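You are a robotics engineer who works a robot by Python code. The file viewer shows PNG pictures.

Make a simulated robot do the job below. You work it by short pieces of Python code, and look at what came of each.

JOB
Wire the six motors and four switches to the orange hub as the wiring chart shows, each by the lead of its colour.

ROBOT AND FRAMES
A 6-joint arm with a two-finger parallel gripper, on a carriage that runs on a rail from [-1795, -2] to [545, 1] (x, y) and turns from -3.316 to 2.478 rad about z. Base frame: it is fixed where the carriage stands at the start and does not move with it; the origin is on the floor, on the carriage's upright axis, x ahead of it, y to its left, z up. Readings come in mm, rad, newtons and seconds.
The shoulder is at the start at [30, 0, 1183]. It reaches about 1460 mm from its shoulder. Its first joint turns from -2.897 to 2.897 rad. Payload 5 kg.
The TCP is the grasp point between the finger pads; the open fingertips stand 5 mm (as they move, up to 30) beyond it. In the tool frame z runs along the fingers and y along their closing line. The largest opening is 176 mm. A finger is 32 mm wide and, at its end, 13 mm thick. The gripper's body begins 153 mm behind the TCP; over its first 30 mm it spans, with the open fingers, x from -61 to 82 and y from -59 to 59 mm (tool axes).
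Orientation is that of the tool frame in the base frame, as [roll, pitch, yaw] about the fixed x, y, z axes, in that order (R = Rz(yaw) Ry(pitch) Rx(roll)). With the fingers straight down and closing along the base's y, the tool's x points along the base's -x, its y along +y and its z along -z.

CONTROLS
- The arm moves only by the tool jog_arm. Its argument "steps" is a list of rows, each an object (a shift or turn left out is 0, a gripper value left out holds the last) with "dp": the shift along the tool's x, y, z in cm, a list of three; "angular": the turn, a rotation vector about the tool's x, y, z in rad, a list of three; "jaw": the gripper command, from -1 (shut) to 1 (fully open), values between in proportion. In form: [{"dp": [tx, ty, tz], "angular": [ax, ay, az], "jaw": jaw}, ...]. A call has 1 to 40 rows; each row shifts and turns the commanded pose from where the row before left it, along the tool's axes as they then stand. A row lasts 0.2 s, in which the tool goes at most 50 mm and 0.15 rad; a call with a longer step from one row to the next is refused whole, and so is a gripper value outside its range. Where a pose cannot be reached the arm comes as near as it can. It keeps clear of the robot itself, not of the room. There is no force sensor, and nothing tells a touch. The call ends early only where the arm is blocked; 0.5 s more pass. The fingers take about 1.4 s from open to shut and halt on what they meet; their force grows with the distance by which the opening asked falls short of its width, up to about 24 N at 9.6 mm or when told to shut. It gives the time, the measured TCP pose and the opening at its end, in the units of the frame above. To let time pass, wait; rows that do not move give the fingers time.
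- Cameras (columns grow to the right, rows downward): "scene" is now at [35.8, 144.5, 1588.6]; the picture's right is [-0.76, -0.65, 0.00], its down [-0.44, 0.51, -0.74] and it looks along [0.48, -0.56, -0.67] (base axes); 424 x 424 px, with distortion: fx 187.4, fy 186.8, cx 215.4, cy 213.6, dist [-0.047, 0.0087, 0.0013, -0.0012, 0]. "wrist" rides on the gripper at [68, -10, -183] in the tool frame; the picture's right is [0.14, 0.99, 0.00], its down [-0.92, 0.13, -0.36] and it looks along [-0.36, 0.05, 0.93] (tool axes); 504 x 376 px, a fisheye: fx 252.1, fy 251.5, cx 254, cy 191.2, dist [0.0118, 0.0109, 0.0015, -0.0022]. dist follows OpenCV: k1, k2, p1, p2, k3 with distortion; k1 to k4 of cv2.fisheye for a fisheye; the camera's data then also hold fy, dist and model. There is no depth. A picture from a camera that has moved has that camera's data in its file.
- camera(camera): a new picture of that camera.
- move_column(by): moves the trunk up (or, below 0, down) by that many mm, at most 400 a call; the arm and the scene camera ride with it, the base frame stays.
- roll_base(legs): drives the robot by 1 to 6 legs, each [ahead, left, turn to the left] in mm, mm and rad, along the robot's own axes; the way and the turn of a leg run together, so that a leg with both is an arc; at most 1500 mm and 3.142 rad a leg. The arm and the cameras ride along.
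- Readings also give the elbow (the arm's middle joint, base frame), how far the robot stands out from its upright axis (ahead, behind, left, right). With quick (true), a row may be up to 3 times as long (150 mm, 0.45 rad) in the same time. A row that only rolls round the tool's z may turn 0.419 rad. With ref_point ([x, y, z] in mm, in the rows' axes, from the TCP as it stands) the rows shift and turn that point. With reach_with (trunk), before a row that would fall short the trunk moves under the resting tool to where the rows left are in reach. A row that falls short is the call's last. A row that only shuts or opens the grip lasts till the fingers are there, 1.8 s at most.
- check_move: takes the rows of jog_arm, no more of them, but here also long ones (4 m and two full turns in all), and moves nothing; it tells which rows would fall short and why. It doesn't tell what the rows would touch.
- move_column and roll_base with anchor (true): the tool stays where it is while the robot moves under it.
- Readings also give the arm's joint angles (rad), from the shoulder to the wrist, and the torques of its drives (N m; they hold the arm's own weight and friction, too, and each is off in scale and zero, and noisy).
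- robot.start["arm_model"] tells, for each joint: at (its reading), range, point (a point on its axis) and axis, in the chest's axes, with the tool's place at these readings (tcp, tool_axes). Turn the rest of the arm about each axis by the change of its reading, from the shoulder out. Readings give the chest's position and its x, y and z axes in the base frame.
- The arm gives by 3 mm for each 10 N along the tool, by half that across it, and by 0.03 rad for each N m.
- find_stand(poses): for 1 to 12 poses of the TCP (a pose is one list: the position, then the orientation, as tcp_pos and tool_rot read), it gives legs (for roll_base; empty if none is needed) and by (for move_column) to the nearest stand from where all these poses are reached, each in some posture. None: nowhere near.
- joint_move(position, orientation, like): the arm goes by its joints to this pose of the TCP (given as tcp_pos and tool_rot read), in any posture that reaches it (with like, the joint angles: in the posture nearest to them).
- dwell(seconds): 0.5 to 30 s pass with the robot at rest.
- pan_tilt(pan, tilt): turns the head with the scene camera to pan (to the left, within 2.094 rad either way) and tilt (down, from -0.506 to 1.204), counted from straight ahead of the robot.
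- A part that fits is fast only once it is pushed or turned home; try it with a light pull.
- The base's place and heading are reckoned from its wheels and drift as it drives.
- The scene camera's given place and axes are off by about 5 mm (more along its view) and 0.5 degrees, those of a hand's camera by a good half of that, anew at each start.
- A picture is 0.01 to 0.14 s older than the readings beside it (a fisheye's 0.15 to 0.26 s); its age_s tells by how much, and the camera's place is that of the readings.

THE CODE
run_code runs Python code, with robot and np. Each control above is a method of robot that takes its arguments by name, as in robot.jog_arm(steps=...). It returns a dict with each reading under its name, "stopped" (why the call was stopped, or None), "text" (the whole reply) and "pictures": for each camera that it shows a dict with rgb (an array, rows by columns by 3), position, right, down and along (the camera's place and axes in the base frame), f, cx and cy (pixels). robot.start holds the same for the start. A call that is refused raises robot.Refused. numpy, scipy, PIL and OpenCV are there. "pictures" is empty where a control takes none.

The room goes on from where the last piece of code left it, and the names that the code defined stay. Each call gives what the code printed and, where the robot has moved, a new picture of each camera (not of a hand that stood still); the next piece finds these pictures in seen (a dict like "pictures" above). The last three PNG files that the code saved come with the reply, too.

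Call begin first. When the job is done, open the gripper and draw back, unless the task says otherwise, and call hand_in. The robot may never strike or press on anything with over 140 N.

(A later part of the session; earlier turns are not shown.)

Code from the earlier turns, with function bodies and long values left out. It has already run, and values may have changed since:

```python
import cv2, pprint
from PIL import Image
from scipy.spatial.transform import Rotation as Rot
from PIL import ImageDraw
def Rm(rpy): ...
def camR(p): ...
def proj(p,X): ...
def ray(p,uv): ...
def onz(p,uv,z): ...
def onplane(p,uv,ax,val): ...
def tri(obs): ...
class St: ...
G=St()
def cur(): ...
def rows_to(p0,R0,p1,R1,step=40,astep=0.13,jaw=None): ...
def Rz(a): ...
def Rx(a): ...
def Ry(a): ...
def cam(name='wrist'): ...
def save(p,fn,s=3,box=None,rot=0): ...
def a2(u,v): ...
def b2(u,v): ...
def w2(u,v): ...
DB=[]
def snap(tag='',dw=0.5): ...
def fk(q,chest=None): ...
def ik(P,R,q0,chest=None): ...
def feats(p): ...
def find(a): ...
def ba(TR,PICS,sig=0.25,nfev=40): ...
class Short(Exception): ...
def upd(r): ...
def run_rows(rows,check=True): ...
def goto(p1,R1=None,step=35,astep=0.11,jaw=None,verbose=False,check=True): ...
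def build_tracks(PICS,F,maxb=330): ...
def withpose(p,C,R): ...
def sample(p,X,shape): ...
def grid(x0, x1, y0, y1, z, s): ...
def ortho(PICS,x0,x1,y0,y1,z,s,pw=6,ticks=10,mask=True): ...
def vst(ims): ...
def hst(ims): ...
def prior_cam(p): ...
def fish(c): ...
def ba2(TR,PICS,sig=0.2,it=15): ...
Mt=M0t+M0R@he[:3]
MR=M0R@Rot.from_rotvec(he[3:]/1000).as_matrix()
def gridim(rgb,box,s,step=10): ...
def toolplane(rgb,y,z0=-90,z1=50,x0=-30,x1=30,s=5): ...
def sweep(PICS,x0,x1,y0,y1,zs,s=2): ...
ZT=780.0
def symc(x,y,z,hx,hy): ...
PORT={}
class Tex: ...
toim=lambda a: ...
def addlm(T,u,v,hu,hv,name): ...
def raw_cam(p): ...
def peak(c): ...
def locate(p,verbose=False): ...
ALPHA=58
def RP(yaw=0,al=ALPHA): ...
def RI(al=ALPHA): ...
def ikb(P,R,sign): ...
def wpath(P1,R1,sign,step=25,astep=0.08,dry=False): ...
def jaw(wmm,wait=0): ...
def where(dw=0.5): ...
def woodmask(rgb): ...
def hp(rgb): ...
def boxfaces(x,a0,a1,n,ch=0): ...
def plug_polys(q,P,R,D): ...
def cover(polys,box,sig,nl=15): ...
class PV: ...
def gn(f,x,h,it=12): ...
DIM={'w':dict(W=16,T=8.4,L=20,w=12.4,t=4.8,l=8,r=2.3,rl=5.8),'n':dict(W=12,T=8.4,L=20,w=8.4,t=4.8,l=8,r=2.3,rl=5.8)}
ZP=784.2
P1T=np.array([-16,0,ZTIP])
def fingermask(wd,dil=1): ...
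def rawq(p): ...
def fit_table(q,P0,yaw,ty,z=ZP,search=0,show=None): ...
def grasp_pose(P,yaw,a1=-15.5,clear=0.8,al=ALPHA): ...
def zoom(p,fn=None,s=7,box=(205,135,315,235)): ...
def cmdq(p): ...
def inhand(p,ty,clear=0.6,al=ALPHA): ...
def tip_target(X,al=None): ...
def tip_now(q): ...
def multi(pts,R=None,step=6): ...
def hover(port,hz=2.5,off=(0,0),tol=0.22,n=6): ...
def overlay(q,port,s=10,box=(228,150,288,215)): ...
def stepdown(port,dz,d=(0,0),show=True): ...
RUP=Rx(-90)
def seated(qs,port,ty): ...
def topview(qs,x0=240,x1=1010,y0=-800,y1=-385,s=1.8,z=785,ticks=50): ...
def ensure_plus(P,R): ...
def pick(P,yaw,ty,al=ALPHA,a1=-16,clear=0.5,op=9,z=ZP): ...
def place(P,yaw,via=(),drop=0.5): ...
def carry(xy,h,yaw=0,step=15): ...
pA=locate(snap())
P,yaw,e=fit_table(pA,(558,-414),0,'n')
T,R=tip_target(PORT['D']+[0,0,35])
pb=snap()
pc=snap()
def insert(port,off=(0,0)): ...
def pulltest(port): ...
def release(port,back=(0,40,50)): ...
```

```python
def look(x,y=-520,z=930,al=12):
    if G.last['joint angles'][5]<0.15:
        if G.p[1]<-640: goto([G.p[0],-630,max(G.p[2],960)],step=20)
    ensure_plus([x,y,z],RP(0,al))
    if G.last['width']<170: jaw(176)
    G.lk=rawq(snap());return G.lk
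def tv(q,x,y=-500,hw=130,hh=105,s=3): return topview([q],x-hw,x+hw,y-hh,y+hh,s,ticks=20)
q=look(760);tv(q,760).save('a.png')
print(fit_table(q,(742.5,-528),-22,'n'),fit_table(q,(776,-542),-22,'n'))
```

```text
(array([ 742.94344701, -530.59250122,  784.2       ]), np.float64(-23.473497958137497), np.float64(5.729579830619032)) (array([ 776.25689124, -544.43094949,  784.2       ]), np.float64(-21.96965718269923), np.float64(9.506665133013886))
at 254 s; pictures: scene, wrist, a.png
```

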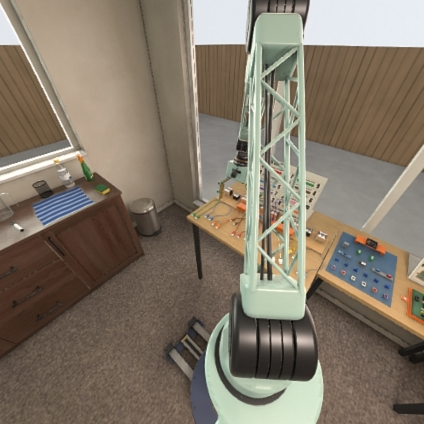

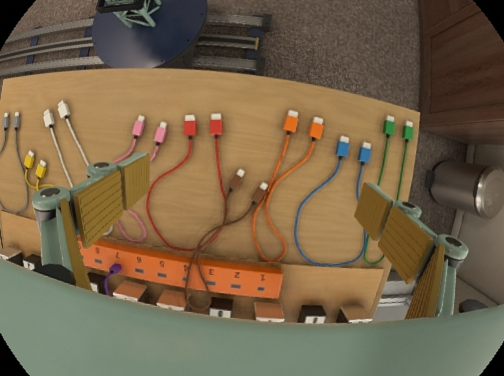

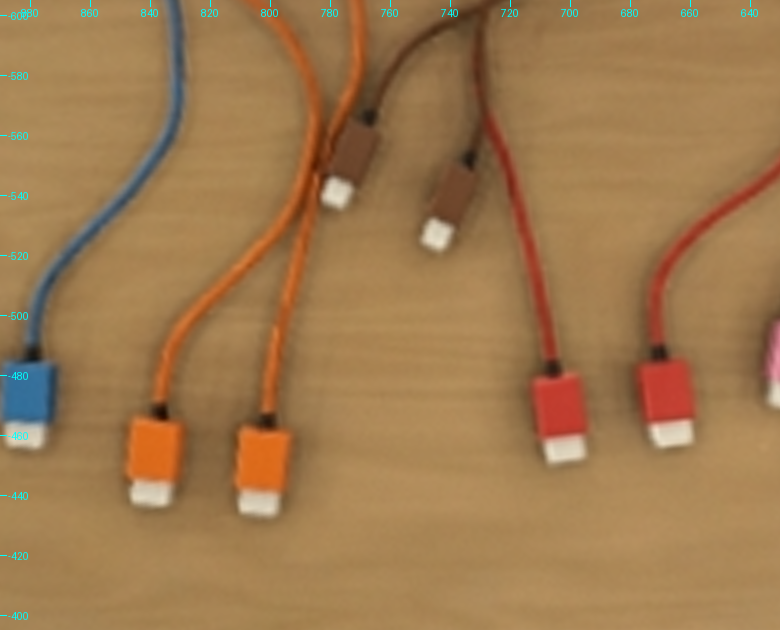

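```python
_pick=pick
def pick(P,yaw,ty,al=ALPHA,a1=-16,clear=0.5,op=9,z=ZP):
    _pick(np.asarray(P,float),yaw,ty,al,a1,clear,op,z);G.h['clear']=clear
def place(P,yaw,drop=0.6,h0=35):
    h=G.h;gp,gR=grasp_pose(P,yaw,-h['a'],h['clear']+drop,h['al'])
    goto(gp+[0,0,h0],gR,step=15);goto(gp+[0,0,8],gR,step=12);goto(gp,gR,step=4)
    jaw(DIM[h['ty']]['W']+8,1);goto(gp+[0,0,40],step=12)
pick((742.9,-530.6),-23,'n',al=0,a1=-22,clear=4,op=8);ims=[pick.im]
place((640,-420),10)
pick((776.3,-544.4),-22,'n',al=0,a1=-22,clear=4,op=8);ims.append(pick.im)
place((752,-425),0)
q=look(700);vst(ims+[tv(q,700,-540,160,150,2.5)]).save('a.png')
```

```text
pre [ 742.5 -527.3  784.2] -23.7 7.2
down: P1z 784.4 dtq [0.17 0.15]
grip w 12.0 a 14.79 x 0.28 e 12.7 dz [1.2 0.4 0.4]
lifted w 12.0 a 15.05 x 0.4
pre [ 773.7 -544.2  784.2] -13.9 9.7
down: P1z 783.8 dtq [ 0.25 -0.12]
grip w 11.9 a 14.71 x 0.19 e 11.6 dz [ 0.3 -0.2 -0.2]
lifted w 11.9 a 14.87 x -2.12
at 290 s; pictures: scene, wrist, a.png
```

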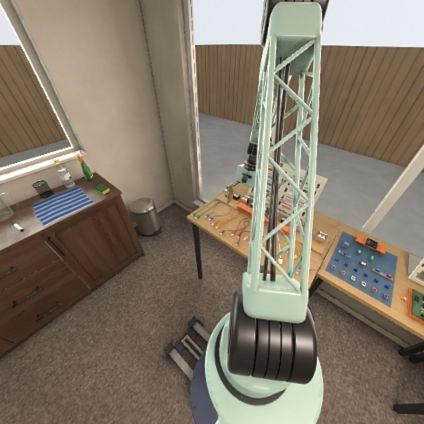

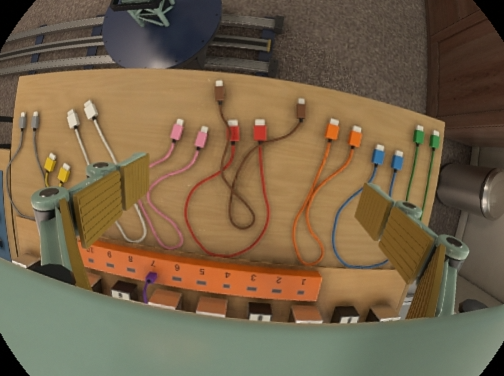

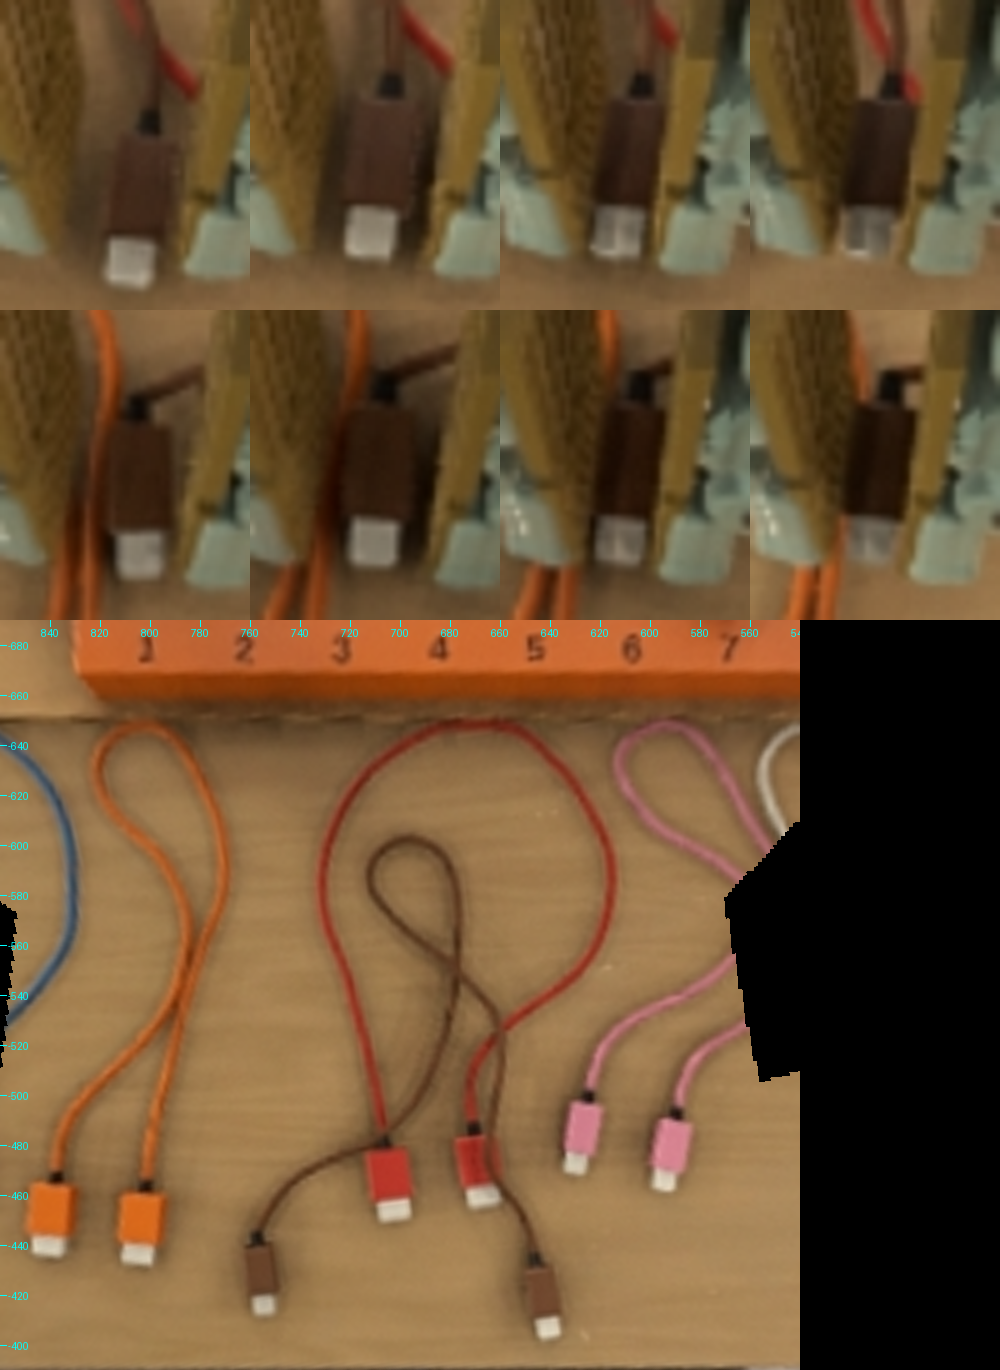

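```python
def inhand(p,ty,clear=0.6,al=ALPHA,a0=None):
    if a0 is None: a0=G.a0
    R=RP(0,al);TP=np.array([0,0,ZT+clear])-R@P1T
    q=withpose(p,TP+R@Mt,R@MR);D=DIM[ty];ig=fingermask(p['w'],0);P0=np.array([0.1,a0,ZP])
    for it in range(2):
        v=PV(q,P0,np.eye(3),D,margin=4-it,ignore=ig)
        x,e=gn(lambda x:v.res(np.array([x[0],x[1],ZP]),np.eye(3),D,sig=(1.1,.65)[it]),P0[:2],[.25,.25]);P0=np.array([x[0],x[1],ZP])
    v.res(P0,np.eye(3),D);inhand.im=v.show(P0,np.eye(3),D,z=6)
    xm=P0[0];P0[0]=0.5*np.clip(xm,-.4,.6)+0.05
    return dict(P=R.T@(P0-TP),R=R.T,ty=ty,a=P0[1],x=xm,e=e,al=al)
def pick(P,yaw,ty,al=ALPHA,a1=-16,clear=0.5,op=9,z=ZP):
    G.a0=-a1;_pick(np.asarray(P,float),yaw,ty,al,a1,clear,op,z);G.h['clear']=clear
def above(port,h=35,hi=50,dy=15):
    T,R=tip_target(PORT[port]+[0,0,h])
    goto(T+[0,dy,hi],R,step=15);goto(T,R,step=12);G.pc=where();return G.pc
def big(p,s=2): return Image.fromarray(p['rgb']).rotate(180).resize((int(504*s),int(376*s)),Image.LANCZOS).crop((0,int(55*s),int(504*s),int(376*s)))
P,yaw,e=fit_table(q,(642,-412),10,'n');print(P,yaw,e)
pick(P,yaw,'n')
goto(G.p+[10,-30,60],RP(0,45),step=15)
wpath([684,-590,960],RI(),-1,step=15)
pc=above(4)
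vst([pick.im,big(pc)]).save('a.png')
```

```text
[ 641.65878627 -411.61677157  784.2       ] 11.960688106829721 4.423396551409277
pre [ 640.4 -409.3  784.2] 11.2 5.5
down: P1z 778.7 dtq [-0.14 -0.26]
grip w 11.8 a 16.57 x 1.02 e 7.7 dz [-0.5 -1.8 -1.8]
lifted w 11.8 a 16.49 x 0.19
at 310 s; pictures: scene, wrist, a.png
```

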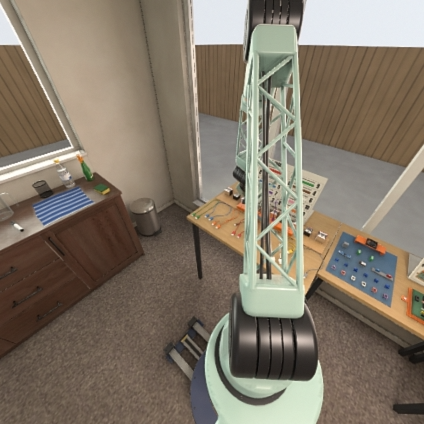

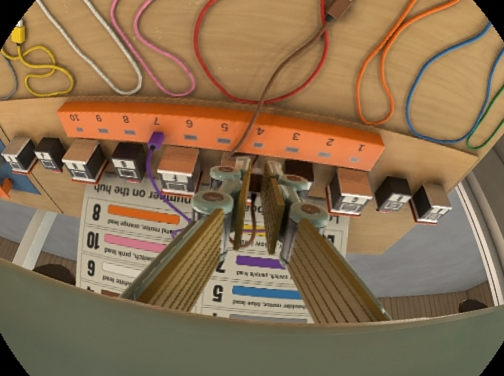

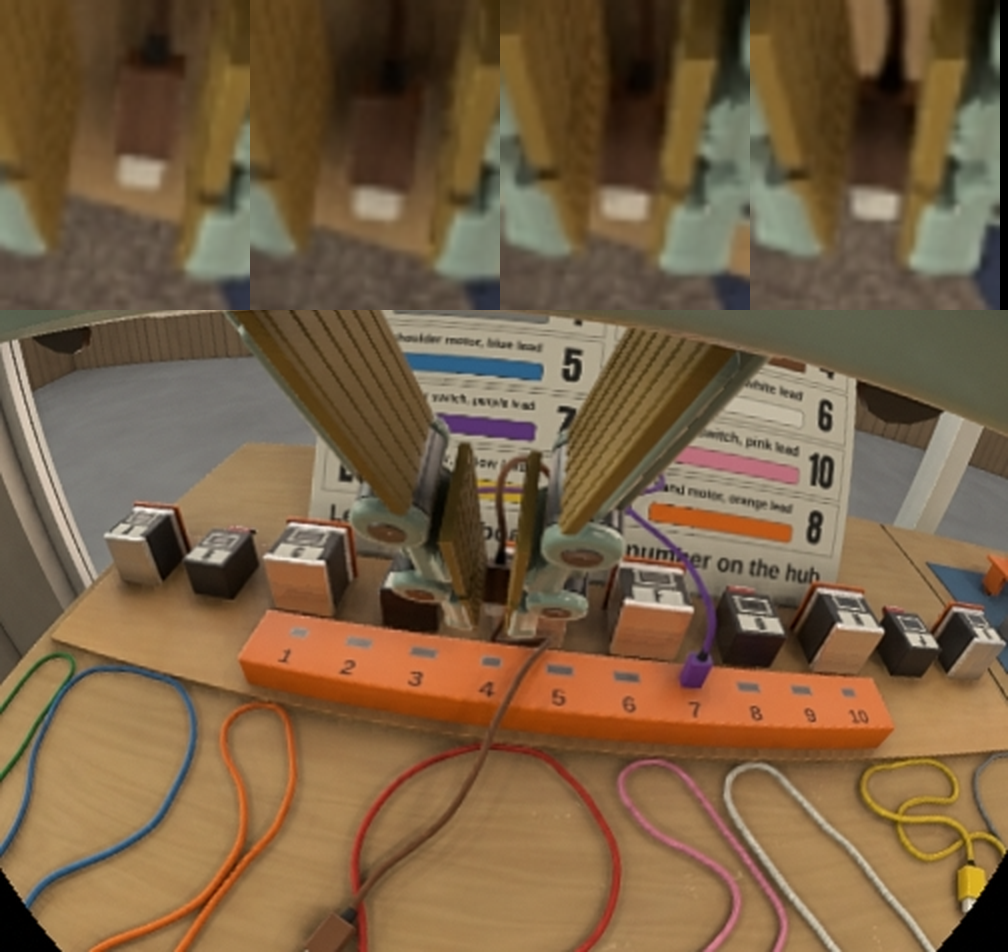

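```python
def tipgo(port,d,step=8):
    T,R=tip_target(PORT[port]+np.array(d,float));goto(T-G.bias,R,step=step)
tipgo(4,(8,8,25));tipgo(4,(8,14,2.2));tipgo(4,(-42,14,2.2),5);pa=where();tipgo(4,(0,14,2.2));tipgo(4,(0,0,14));pb=where()
bx=(170,100,340,230)
hst([zoom(p,s=4,box=bx) for p in(pa,pb)]).save('a.png')
```

```text
at 319 s; pictures: scene, wrist, a.png
```

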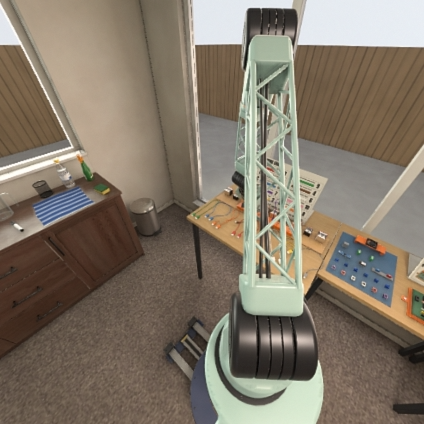

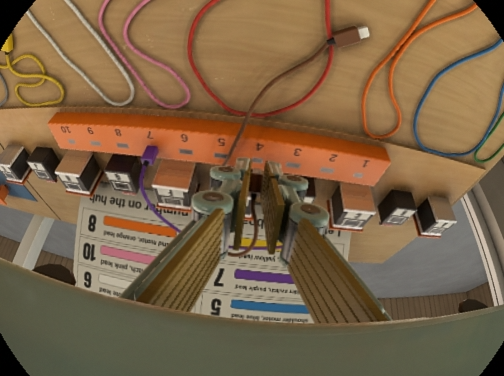

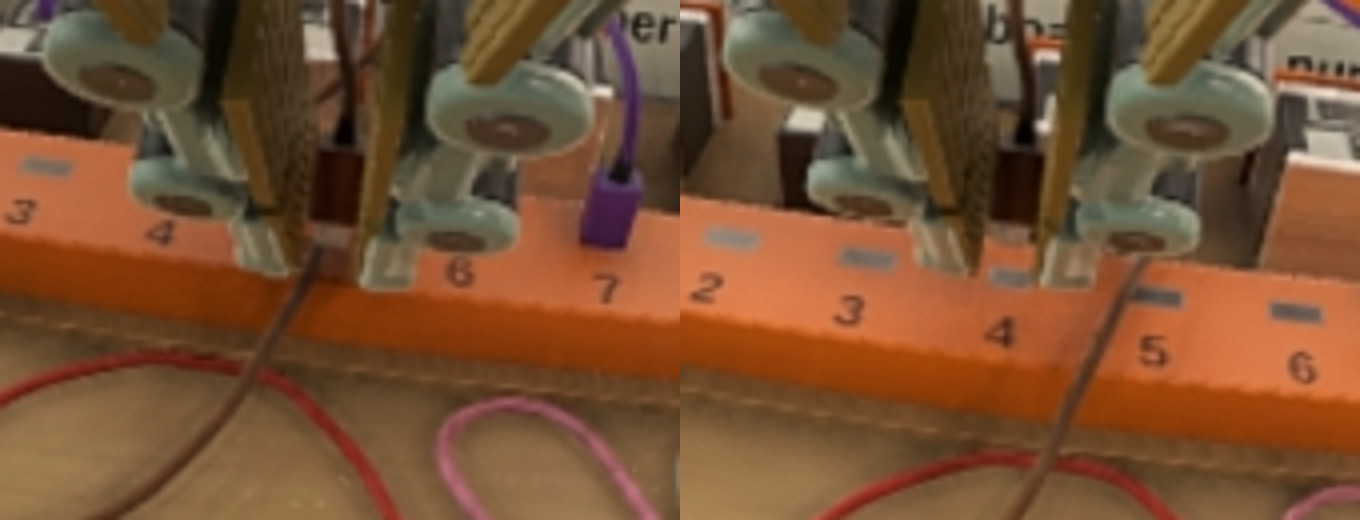

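```python
def finish(port,off=(0,0)):
    if insert(port,off):
        pulltest(port);im,q3=release(port);vst([im,big(q3,1.8)]).save('a.png');return True
    insert.im.save('a.png');return False
finish(4)
```

```text
hover 4 err [ 0.44 -1.36 -1.1 ] n 30 res 0.08 [-5. -0. -4.]
hover 4 err [-0.12 -0.11  0.12] n 30 res 0.08 [-6. -0. -4.]
in hand a 16.11 (was 16.57) x 0.22
  tip [-0.7  0.6  0.6] lag -0.0 n30 tq [-71.47, -1.97]
  tip [-0.4  0.3 -1.4] lag -0.5 n30 tq [-70.94, -2.09]
  tip [-0.4  0.2 -2.3] lag 0.2 n28 tq [-71.49, -2.12]
  tip [-0.3  0.  -2.7] lag 1.5 n28 tq [-68.34, -0.81]
  tip [-0.1 -0.1 -2.8] lag 2.9 n28 tq [-64.96, 0.39]
  tip [ 0.4 -0.2 -3. ] lag 4.4 n29 tq [-61.56, 1.2]
  tip [ 0.9 -0.7 -3.6] lag 5.4 n29 tq [-59.92, 1.69]
  tip [ 0.8 -0.9 -4. ] lag 6.6 n29 tq [-54.67, 3.39]
NOT SEATED depth -3.96
at 332 s; pictures: scene, wrist, a.png
```

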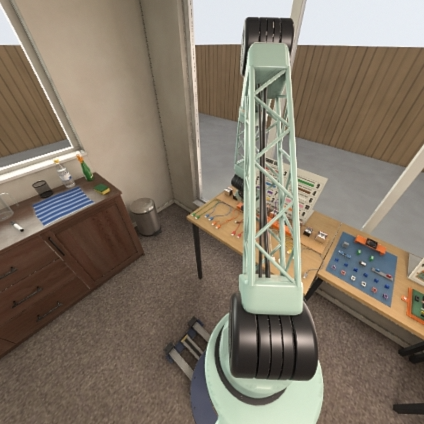

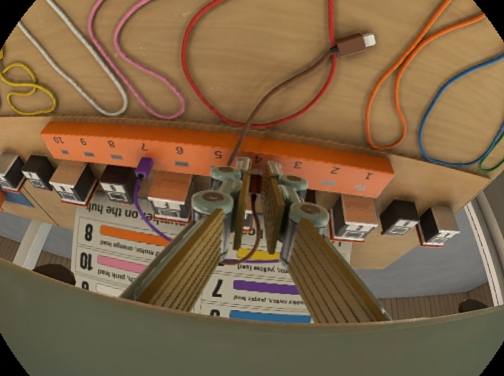

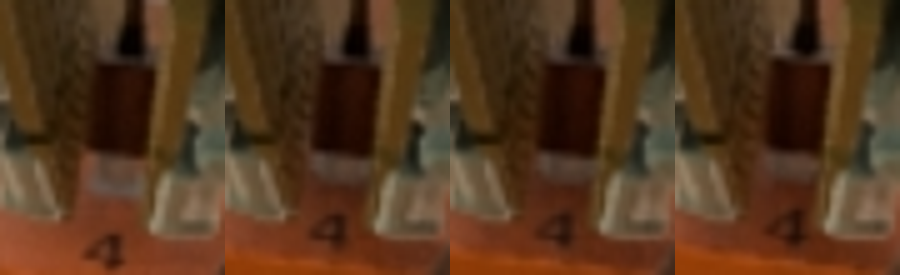

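```python
def inhand3(p,ty,al=ALPHA,a0=16,clear=.6):
    R=RP(0,al);TP=np.array([0,0,ZT+clear])-R@P1T
    q=withpose(p,TP+R@Mt,R@MR);D=DIM[ty];ig=fingermask(p['w'],0);P0=np.array([0.1,a0,ZP])
    v=PV(q,P0,np.eye(3),D,margin=3,ignore=ig)
    def mk(x):
        Rp=Rx(x[2]);c=np.array([x[0],x[1]-16,ZP]);return c+Rp@[0,16,0],Rp
    x,e=gn(lambda x:v.res(*mk(x),D,sig=.65),[0.1,a0,0],[.25,.25,1.5]);v.res(*mk(x),D);inhand3.im=v.show(*mk(x),D,z=6)
    return x.round(2),round(e,1),gn.sd.round(2)
ims=[]
for i,p in enumerate(DB):
    if 11<p['w']<13 and abs(Rot.from_matrix(p['cR']@RI().T).magnitude())<.01 and p['cp'][2]<862 or (11<p['w']<13 and p['cp'][2]<850 and abs(p['cR'][2,2]+np.cos(np.radians(58)))<.01):
        print(i,p['cp'].round(0),*inhand3(p,'n'))
q=where();overlay(q,4).save('a.png');print(tip_now(q)-PORT[4])
```

```text
53 [ 530. -532.  810.] [ 0.23 15.89 -3.46] 7.4 [0.04 0.04 0.18]
54 [ 530. -532.  840.] [ 0.07 16.26 -5.66] 7.3 [0.02 0.03 0.14]
58 [ 576. -658.  851.] [ 0.   16.3  -6.79] 12.4 [0.04 0.05 0.29]
59 [ 575. -656.  850.] [ 0.15 15.79 -2.28] 6.4 [0.02 0.03 0.19]
60 [ 575. -656.  848.] [ 0.1  15.64 -4.26] 6.4 [0.02 0.03 0.18]
61 [ 575. -656.  847.] [ 0.09 15.64 -4.53] 6.0 [0.02 0.03 0.19]
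62 [ 575. -656.  845.] [ 0.1  15.61 -5.02] 6.1 [0.02 0.03 0.2 ]
63 [ 575. -656.  843.] [-0.04 15.54 -5.29] 5.7 [0.02 0.03 0.2 ]
64 [ 575. -656.  842.] [ 0.04 15.5  -5.28] 6.4 [0.02 0.04 0.25]
65 [ 575. -656.  840.] [ 0.06 15.58 -4.28] 5.5 [0.02 0.04 0.3 ]
66 [ 575. -656.  839.] [ 0.19 16.21  1.91] 5.6 [0.01 0.04 0.3 ]
67 [ 575. -656.  837.] [ 0.2  16.31  2.4 ] 5.0 [0.02 0.04 0.33]
68 [ 575. -656.  836.] [ 0.2  16.21  1.56] 5.1 [0.01 0.03 0.29]
69 [ 575. -656.  835.] [ 0.21 16.23  2.01] 5.7 [0.02 0.04 0.29]
70 [ 575. -656.  834.] [ 0.21 16.2   1.81] 5.7 [0.02 0.04 0.29]
71 [ 575. -656.  839.] [ 0.28 16.2   1.39] 5.2 [0.01 0.03 0.29]
72 [ 575. -656.  841.] [ 0.23 16.24  1.57] 5.0 [0.01 0.03 0.29]
73 [ 575. -656.  835.] [ 0.26 16.21  1.59] 4.8 [0.01 0.03 0.28]
74 [ 575. -656.  839.] [ 0.28 16.28  1.77] 5.2 [0.01 0.03 0.27]
87 [ 556. -447.  810.] [ 0.24 16.99 -3.35] 8.3 [0.04 0.04 0.2 ]
88 [ 556. -447.  840.] [-0.14 16.85 -2.03] 11.3 [0.02 0.04 0.18]
91 [ 737. -720.  859.] [-0.31 16.52 -1.1 ] 11.0 [0.02 0.05 0.27]
92 [ 738. -721.  859.] [-0.36 16.36 -1.  ] 12.1 [0.03 0.05 0.33]
93 [ 738. -721.  857.] [-0.52 16.36 -2.02] 13.2 [0.03 0.06 0.33]
94 [ 738. -721.  855.] [-0.5  16.35 -2.96] 14.8 [0.03 0.07 0.39]
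95 [ 738. -721.  854.] [-0.52 16.32 -3.57] 14.5 [0.03 0.07 0.4 ]
96 [ 738. -721.  852.] [-0.61 16.18 -4.02] 15.4 [0.04 0.08 0.44]
97 [ 738. -721.  851.] [-0.59 16.16 -3.9 ] 15.6 [0.04 0.08 0.48]
98 [ 738. -721.  849.] [-0.49 16.27 -0.56] 15.5 [0.04 0.09 0.7 ]
99 [ 738. -721.  847.] [-0.41 18.12 13.69] 11.5 [0.03 0.08 0.69]
100 [ 738. -721.  846.] [-0.19 17.39 11.9 ] 11.1 [0.03 0.07 0.54]
101 [ 738. -721.  844.] [-0.15 16.93  9.34] 11.9 [0.03 0.06 0.52]
102 [ 738. -721.  843.] [-0.18 16.91  9.85] 11.8 [0.03 0.07 0.55]
103 [ 738. -721.  848.] [-0.1  16.97  8.99] 12.2 [0.03 0.06 0.53]
104 [ 738. -721.  849.] [-0.14 16.89  8.37] 10.8 [0.03 0.06 0.48]
119 [ 647. -441.  810.] [ 1.   16.08  2.63] 7.5 [0.04 0.05 0.28]
120 [ 647. -441.  840.] [ 0.22 16.23  1.83] 10.3 [0.02 0.05 0.27]
122 [ 643. -643.  851.] [ 0.17 15.88  3.42] 7.0 [0.02 0.03 0.22]
124 [ 685. -657.  851.] [ 0.27 15.93  4.49] 5.4 [0.02 0.02 0.2 ]
125 [ 684. -655.  852.] [ 0.29 15.88  4.67] 5.3 [0.02 0.02 0.19]
126 [ 684. -655.  850.] [ 0.29 15.93  4.39] 5.2 [0.02 0.02 0.19]
127 [ 684. -655.  849.] [ 0.24 15.91  3.17] 6.0 [0.02 0.03 0.18]
128 [ 684. -655.  847.] [ 0.23 15.89  3.19] 5.2 [0.02 0.02 0.17]
129 [ 684. -655.  845.] [ 0.18 15.89  3.19] 5.5 [0.02 0.02 0.18]
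130 [ 684. -655.  844.] [ 0.26 15.9   2.95] 4.8 [0.02 0.02 0.17]
131 [ 684. -655.  842.] [ 0.34 15.85  3.1 ] 5.2 [0.02 0.02 0.17]
132 [ 684. -655.  841.] [ 0.47 15.61  3.5 ] 4.4 [0.01 0.02 0.17]
133 [ 684. -655.  839.] [ 0.39 15.21  3.65] 5.1 [0.01 0.02 0.17]
134 [ 684. -655.  845.] [ 0.4  15.11  3.65] 5.5 [0.02 0.02 0.19]
[ 0.1922239  -0.06615069 -3.52832855]
at 332 s; pictures: scene, wrist, a.png
```

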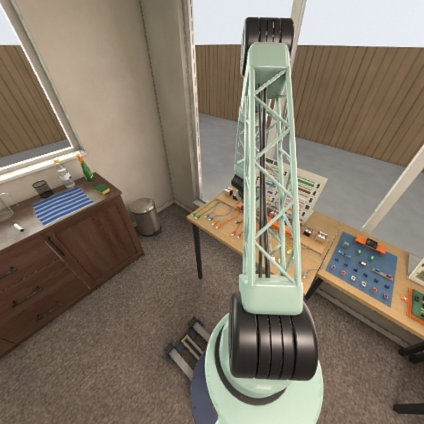

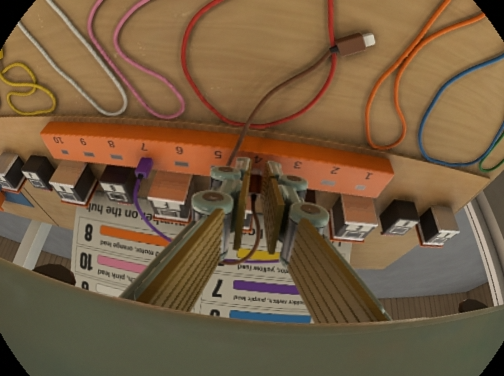

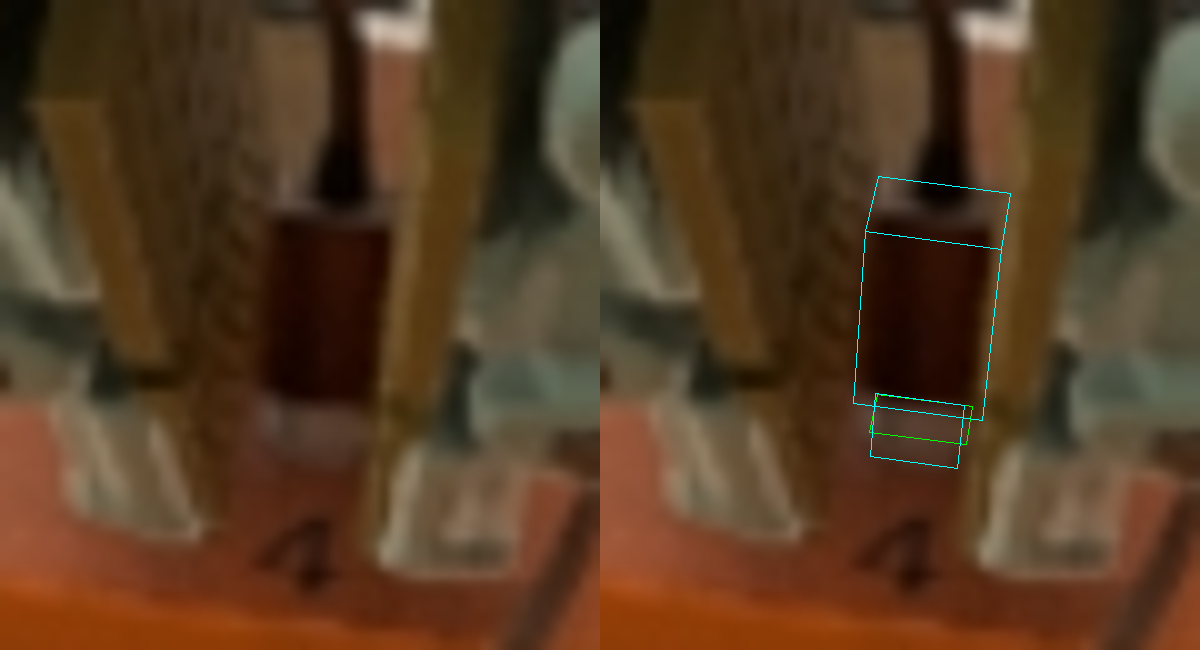

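```python
goto(G.p+[0,0,12],step=4);pH=where()
def plug_polys(q,P,R,D):
    c=R.T@(q['position']-P)
    ang=np.arange(12)*np.pi/6
    def cyl(r,a0,a1,lab,r0=None):
        V=np.array([[rr*np.cos(t),a,rr*np.sin(t)] for a,rr in((a0,r0 or r),(a1,r)) for t in ang]);uv=proj(q,P+V@R.T)
        return [(lab,uv[cv2.convexHull(uv.astype(np.float32),returnPoints=False)[:,0]])]
    def bx(fs,l0): return [(l0+i,proj(q,P+V@R.T)) for i,(V,n) in enumerate(fs) if (c-V[0])@np.array(n)>0]
    ch=D.get('ch',0);cl=D.get('cl',0)
    blade=bx(boxfaces(D['w']/2,0,D['l']-cl,D['t']/2),7)
    if cl>0:
        V=np.array([[sx*(D['w']/2-k),a,sn*(D['t']/2-k)] for a,k in((D['l']-cl,0),(D['l'],ch)) for sx in(-1,1) for sn in(-1,1)]);uv=proj(q,P+V@R.T)
        tip=[(12,uv[cv2.convexHull(uv.astype(np.float32),returnPoints=False)[:,0]])]
        blade=blade+tip if c[1]>D['l'] else tip+blade
    body=bx(boxfaces(D['W']/2,-D['L'],0,D['T']/2),1)
    rel=cyl(D.get('r',2.5),-D['L']-D.get('rl',6),-D['L'],13);cab=cyl(1.7,-D['L']-14,-D['L']-D.get('rl',6),14)
    if c[1]>0: return cab+rel+body+blade
    if c[1]<-D['L']: return blade+body+rel+cab
    return cab+rel+blade+body
cands=[]
for i,p in enumerate(DB):
    if i<75: continue
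    r_=rawq(p);uv=proj(r_,PORT[7]+[0,0,10])[0];d=np.linalg.norm(r_['position']-PORT[7])
    if d<330 and 20<uv[0]<480 and 20<uv[1]<300 and not cv2.dilate(fingermask(p['w']).astype(np.uint8),np.ones((21,21)))[int(uv[1]),int(uv[0])]: cands.append((i,int(d),uv.round()))
print([(i,d) for i,d,_ in cands])
qs=[locate(DB[i]) for i in [75,76,77,92,106,121,122,125] if i<len(DB)]
D0=dict(DIM['n'],l=.01)
Vs=[PV(q,PORT[7],RUP,D0,margin=2,ignore=fingermask(q['w'],0),amin=-24) for q in qs]
def mk(x): return PORT[7]+[x[0],x[1],0],RUP,dict(D0,W=x[2],T=x[3],L=x[4],r=x[5]),x[6]
x,e=gn(lambda x:np.concatenate([v.res(*mk(x)) for v in Vs if v.ok]),[0,0,12,8.4,20,2.3,.65],[.2,.2,.3,.3,.3,.2,.05]);print(x.round(2),e,gn.sd.round(2))
[v.res(*mk(x)) for v in Vs if v.ok]
ims=[v.show(*mk(x)[:3],z=6).rotate(180) for v in Vs if v.ok];vst([hst(ims[i:i+3]) for i in range(0,len(ims),3)]).save('a.png')
```

```text
[(77, 327), (79, 304), (80, 298), (81, 298), (82, 319), (90, 279), (91, 256), (92, 255), (93, 254), (94, 253), (95, 252), (96, 251), (97, 252), (98, 251), (99, 250), (100, 249), (101, 247), (102, 247), (103, 248), (104, 247), (105, 271), (106, 327), (121, 282), (122, 258), (123, 267), (124, 260), (125, 262), (126, 260), (127, 259), (128, 258), (129, 258), (130, 258), (131, 258), (132, 257), (133, 257), (134, 258), (135, 258), (136, 264)]
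[ 0.38  0.38 11.47  9.18 18.94  2.35  1.06] 12.353491245924987 [0.02 0.03 0.06 0.08 0.04 0.03 0.02]
at 334 s; pictures: scene, wrist, a.png
```

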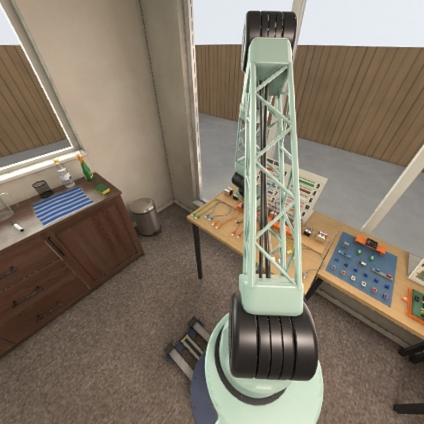

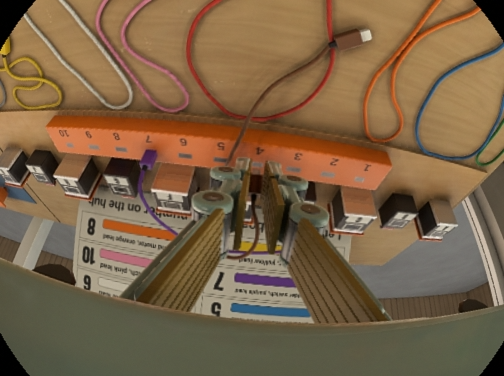

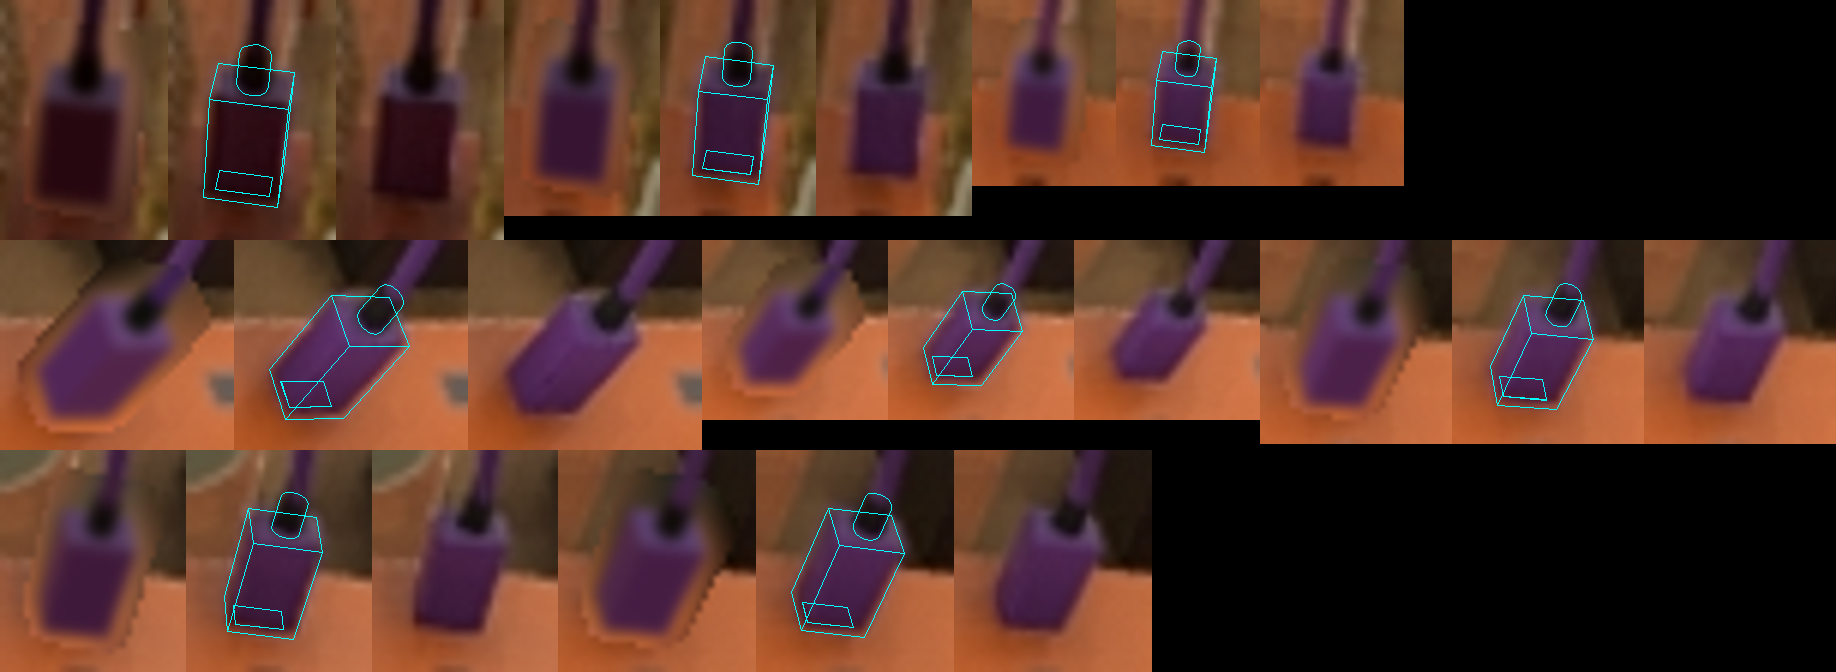

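```python
def inhandF(p,ty,al=ALPHA,a0=16,clear=.6):
    R=RP(0,al);TP=np.array([0,0,ZT+clear])-R@P1T
    q=withpose(p,TP+R@Mt,R@MR);D=DIM[ty];ig=fingermask(p['w'],0);P0=np.array([0.1,a0,ZP])
    # 1-D profile along the top face: edge between body and blade, and rear edge
    xs=np.linspace(-2,D['w']/2-1.5,7);aa=np.arange(-26,14,.1)
    X=np.array([[x,a0+a,ZP+D['T']/2] for a in aa for x in xs]);uv=proj(q,X).astype(np.float32)
    pr=cv2.remap(p['rgb'].astype(np.float32),uv[:,0].reshape(len(aa),-1),uv[:,1].reshape(len(aa),-1),cv2.INTER_CUBIC).mean(1)
    g=np.linalg.norm(np.gradient(cv2.GaussianBlur(pr,(1,0),0,sigmaY=4),axis=0),axis=1)
    m=(aa>-3)&(aa<2.6);i=np.argmax(g*m);w_=np.maximum(g-g[i]*.6,0)*(abs(aa-aa[i])<1.6)
    return a0+(aa*w_).sum()/w_.sum(),aa,pr,g
import matplotlib;matplotlib.use('Agg');import matplotlib.pyplot as plt
fig,ax=plt.subplots(3,3,figsize=(13,7))
for k,i in enumerate((53,54,59,87,88,92,119,120,125)):
    a,aa,pr,g=inhandF(DB[i],'n');print(i,round(a,2));A=ax[k//3,k%3]
    for c,cn in enumerate('rgb'):A.plot(aa+16,pr[:,c],cn)
    A.set_title(str(i));A.grid()
plt.tight_layout();plt.savefig('a.png',dpi=80)
def touch(port,dy=9):
    tipgo(port,(0,dy,6));tipgo(port,(0,dy,1.5),3);zs=[]
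    for i in range(7):
        q,t,lag=stepdown(port,1.3,show=False);zs.append((round(t[2],2),round(lag[2],1),G.last['joint torques'][5]))
        if i>0 and lag[2]>1.3 and zs[-2][0]-t[2]<0.45:break
    print('touch',zs);goto(G.p+[0,0,lag[2]+5],step=4,check=False);return t[2]
G.h=inhand(pH,'n');print(G.h['a']);z0=touch(4)
```

```text
Traceback (most recent call last):
  File "code45", line 12, in <module>
    import matplotlib;matplotlib.use('Agg');import matplotlib.pyplot as plt
    ^^^^^^^^^^^^^^^^^
ModuleNotFoundError: No module named 'matplotlib'
at 334 s; pictures: none, as the robot has not moved
```

```python
for i in (53,54,59,87,88,92,119,120,125,len(DB)-1):
    a,aa,pr,g=inhandF(DB[i],'n');print(i,round(a,2),round(inhand(DB[i],'n')['a'],2))
def touch(port,dy=9):
    tipgo(port,(0,dy,7));tipgo(port,(0,dy,2.5),3);zs=[]
    for i in range(8):
        q,t,lag=stepdown(port,1.4,show=False);zs.append((float(round(t[2],2)),float(round(lag[2],1)),G.last['joint torques'][5]))
        if i>0 and lag[2]>1.3 and zs[-2][0]-t[2]<0.45:break
    print('touch',zs);goto(G.p+[0,0,lag[2]+5],step=4,check=False);return t[2]
G.h=inhand(pH,'n');print(G.h['a']);z0=touch(4)
```

```text
53 15.29 15.28
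54 15.29 15.44
59 15.28 15.58
87 16.53 16.37
88 16.54 16.52
92 16.41 16.33
119 16.54 16.55
120 16.54 16.48
125 16.57 16.12
136 15.59 15.19
15.193540481643113
touch [(0.8, -0.3, -1.96), (-0.41, -0.1, -2.0), (-1.66, 0.0, -1.97), (-1.64, 1.5, -1.3)]
at 340 s; pictures: scene, wrist
```

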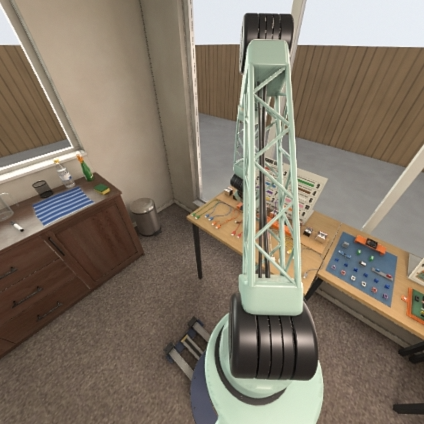

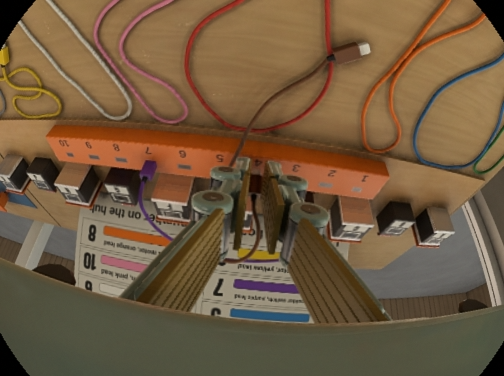

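```python
def seth(ty,a,n=0,pitch=0,x=0.1,al=ALPHA,clear=.6):
    R=RP(0,al);TP=np.array([0,0,ZT+clear])-R@P1T
    h=dict(P=R.T@(np.array([x,a,ZP+n])-TP),R=R.T@Rx(pitch),ty=ty,a=a,x=x,al=al-pitch,al0=al,n=n,clear=clear);G.h=h;return h
def push(port,maxlag=5.0,stop=None,first=2.0,rimstop=True):
    ok=False;last=99;ims=[];log=[]
    for i in range(16):
        q,t,lag=stepdown(port,first if i<1 else 1.6,show=False)
        log.append('%.1f/%.1f'%(t[2],lag[2]))
        if i in(2,): ims.append(zoom(q,s=5,box=(235,150,280,205)))
        if rimstop and t[2]>-1.3 and lag[2]>2.8: print('ON THE RIM');break
        if stop is not None and t[2]<stop: break
        if lag[2]>maxlag-0.4 and abs(t[2]-last)<0.3: ok=t[2]<-7.4;break
        if lag[2]>maxlag+1 or t[2]<-10.5:break
        last=t[2]
    ims.append(zoom(q,s=5,box=(235,150,280,205)));insert.im=hst(ims)
    print('depth/lag',' '.join(log),'tip',t.round(1),'n',q['n'],'aF %.2f'%inhandF(q,G.h['ty'],G.h.get('al0',ALPHA),G.h['a']+G.h.get('n',0))[0])
    q,t2,lag=stepdown(port,-lag[2]+0.2,show=False)
    print('ok' if ok else 'NOT SEATED','depth',t[2].round(2));insert.t=t
    return ok
seth('n',13.55,2.1,6)
q=hover(4);push(4,stop=-3.8);insert.im.save('a.png')
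```

```text
hover 4 err [-0.27 -0.06  0.3 ] n 32 res 0.1 [-5. -4. -2.]
depth/lag 0.7/-0.1 -0.8/-0.1 -1.6/0.8 -2.7/1.3 -3.2/2.4 -3.9/3.3 tip [ 0.1 -0.3 -3.9] n 30 aF 15.22
NOT SEATED depth -3.89
at 349 s; pictures: scene, wrist, a.png
```

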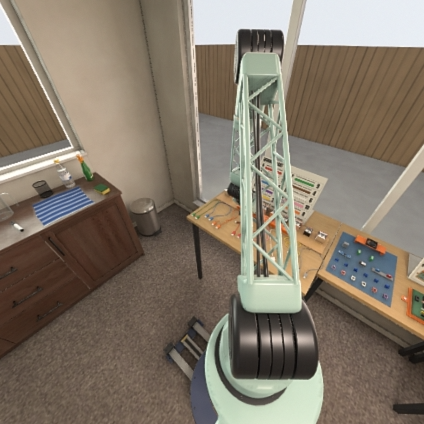

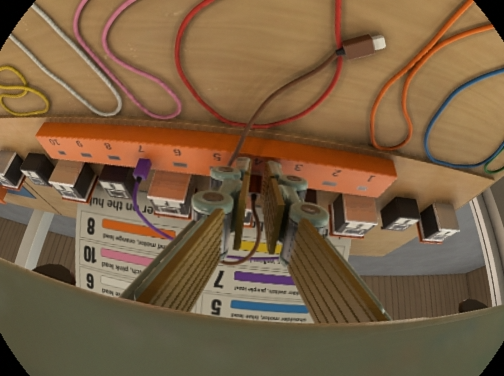

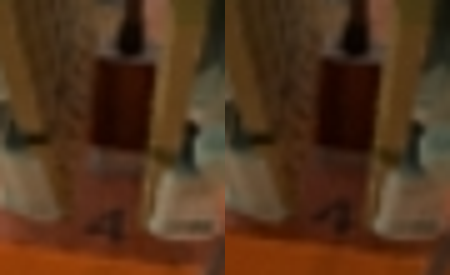

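```python
goto(G.p+[0,0,-3],step=3,check=False)
ok=push(4,first=1.5);im1=insert.im
def regrip(port,depth,a=18.5,n=2.0,al=ALPHA):
    ty=G.h['ty'];jaw(DIM[ty]['W']+6,1)
    q=where();print('before regrip: stands',seated([q],port,ty));im=zoom(q,s=5,box=(235,150,280,205))
    seth(ty,a,n,0,al=al);X=PORT[port]+[0,0,-depth];T,R=tip_target(X)
    goto(T-G.bias+[0,0,1.5],R,step=3,astep=.04,check=False);goto(T-G.bias,R,step=3,check=False)
    for i in range(2):
        q=where();e=tip_now(q)-X
        if abs(e[0])<.4: break
        goto(G.p-e*[1.3,1,1],check=False)
    q=where();G.bias=tip_now(q)-(G.p+G.R@(G.h['P']+G.h['R']@[0,8,0]))
    print('regrip err',(tip_now(q)-X).round(2),'w',jaw(0,2));q=where()
    return hst([im,zoom(q,s=5,box=(235,150,280,205))])
if not ok:
    im2=regrip(4,-insert.t[2]-0.4);hst([im1,im2]).save('a.png')
else: im1.save('a.png')
```

```text
at [ 685.1 -656.6  840.8] err [ 0.7 -2.1  7.4] [-0.016 -0.003 -0.006] w 11.8 q [0.876, 0.871, 0.0, 2.243, 0.719, -0.658, -0.024]
depth/lag -4.0/4.6 -4.0/6.2 tip [ 0.1 -0.4 -4. ] n 30 aF 15.19
NOT SEATED depth -3.95
before regrip: stands (array([ 0.41, -2.6 ]), np.float64(9.9))
regrip err [-0.33 -0.48 -0.03] w 12.2
at 359 s; pictures: scene, wrist, a.png
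```

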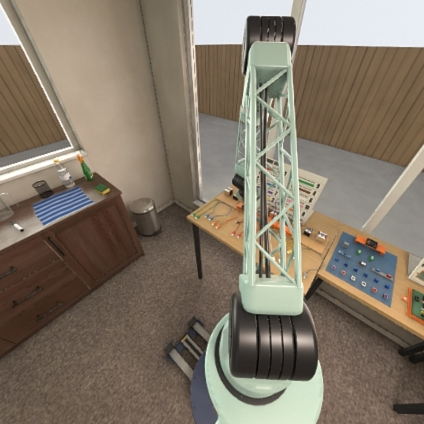

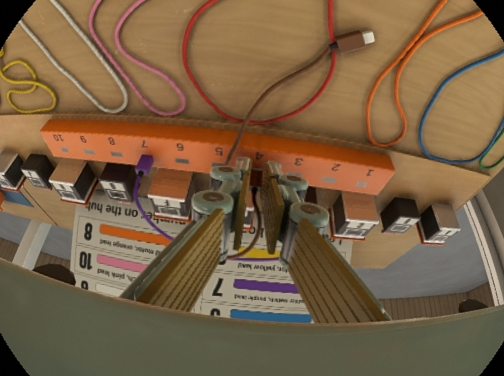

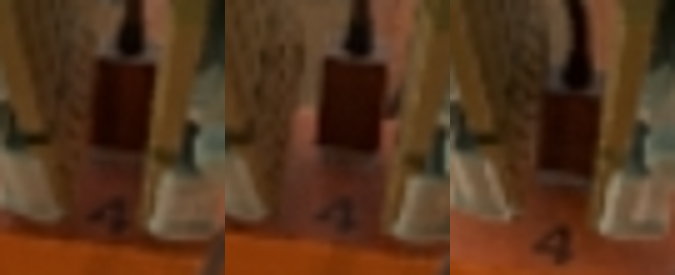

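```python
ok=push(4,first=1.6,rimstop=False)
if ok:
    pulltest(4);im,q3=release(4);vst([im,big(q3,1.8)]).save('a.png')
else: insert.im.save('a.png')
```

```text
depth/lag -3.6/1.5 -3.6/3.1 -3.8/4.6 -6.8/3.1 -7.5/4.0 -7.9/5.3 -8.0/6.8 tip [ 0.5 -0.7 -8. ] n 29 aF 21.19
ok depth -7.95
pull: tip z -6.98 lag -0.3
seated (array([ 0.36, -0.47]), np.float64(9.8))
at 374 s; pictures: scene, wrist, a.png
```

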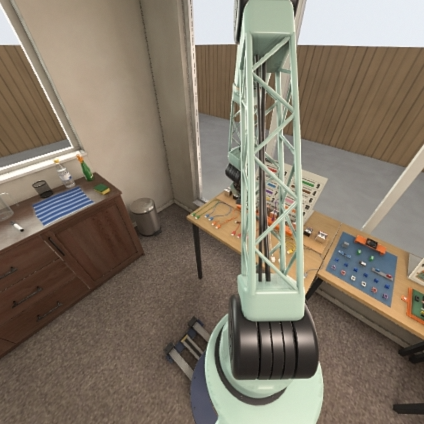

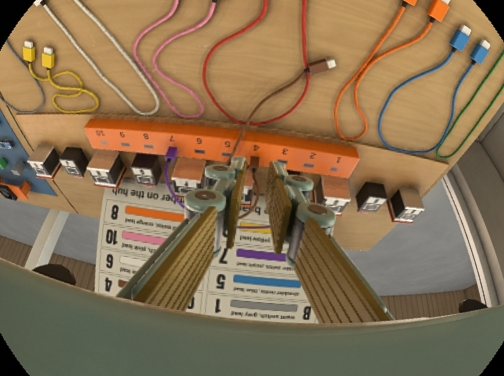

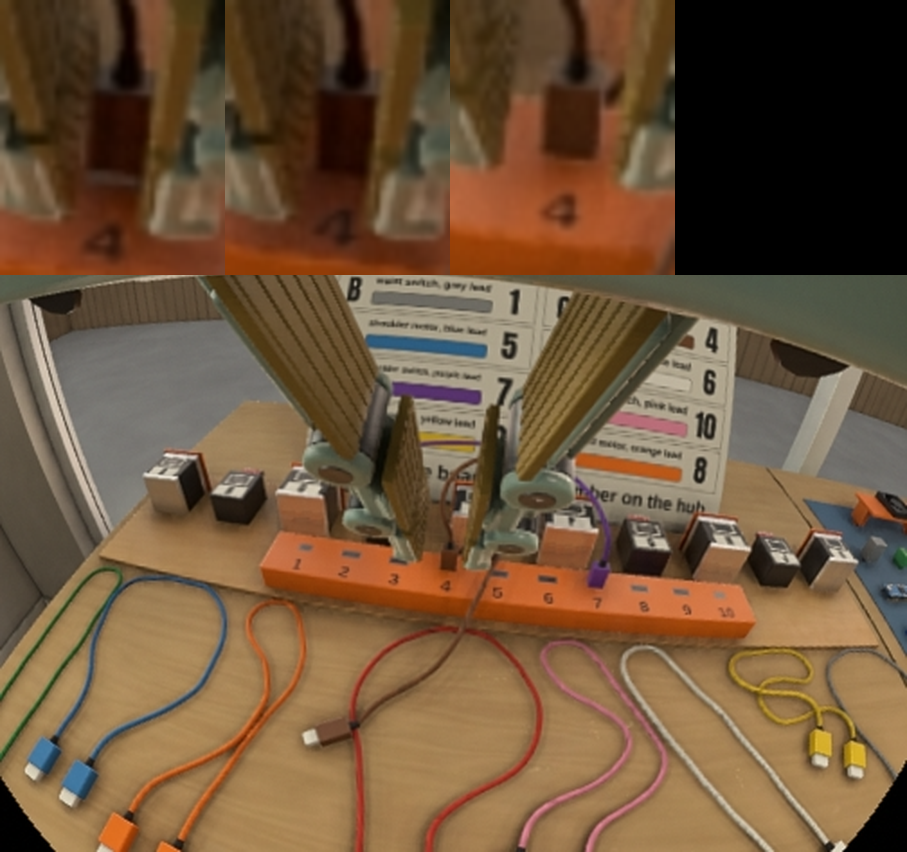

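```python
def face(q,port,s=8,yo=4.0):
    gx,gz=np.meshgrid(np.arange(14,-14,-1/s),np.arange(32,-8,-1/s));X=PORT[port]+np.c_[gx.ravel(),np.full(gx.size,yo),gz.ravel()]
    uv=proj(q,X).astype(np.float32);im=cv2.remap(q['rgb'].astype(np.float32),uv[:,0].reshape(gx.shape),uv[:,1].reshape(gx.shape),cv2.INTER_CUBIC)
    zz=gz[:,0];pr=im[:,np.abs(gx[0])<4.5].mean(1);g=np.linalg.norm(np.gradient(pr,axis=0),axis=1)
    def pk(lo,hi):
        i=np.argmax(g*((zz>lo)&(zz<hi)));w_=np.maximum(g-g[i]*.6,0)*(abs(zz-zz[i])<1.6);return round(float((zz*w_).sum()/w_.sum()),2)
    I=toim(im*min(2.0,150/im.mean()*.7));dr=ImageDraw.Draw(I)
    for z in(0,20): dr.line([0,(32-z)*s,3*s,(32-z)*s],fill='cyan');dr.line([I.width-3*s,(32-z)*s,I.width,(32-z)*s],fill='cyan')
    dr.text((2,2),str(port),fill='white');face.im=I
    return pk(-3,6),pk(17.5,24)
ims=[]
for i,port in [(75,7),(76,7),(105,'D'),(len(DB)-2,4),(len(DB)-1,4),(len(DB)-1,7)]:
    print(i,port,face(locate(DB[i]),port));ims.append(face.im)
hst(ims).save('a.png')
```

```text
75 7 (0.05, 18.8)
76 7 (0.26, 21.0)
105 D (-0.7, 21.53)
166 4 (0.53, 19.12)
167 4 (0.88, 21.14)
167 7 (0.08, 21.29)
at 374 s; pictures: a.png
```

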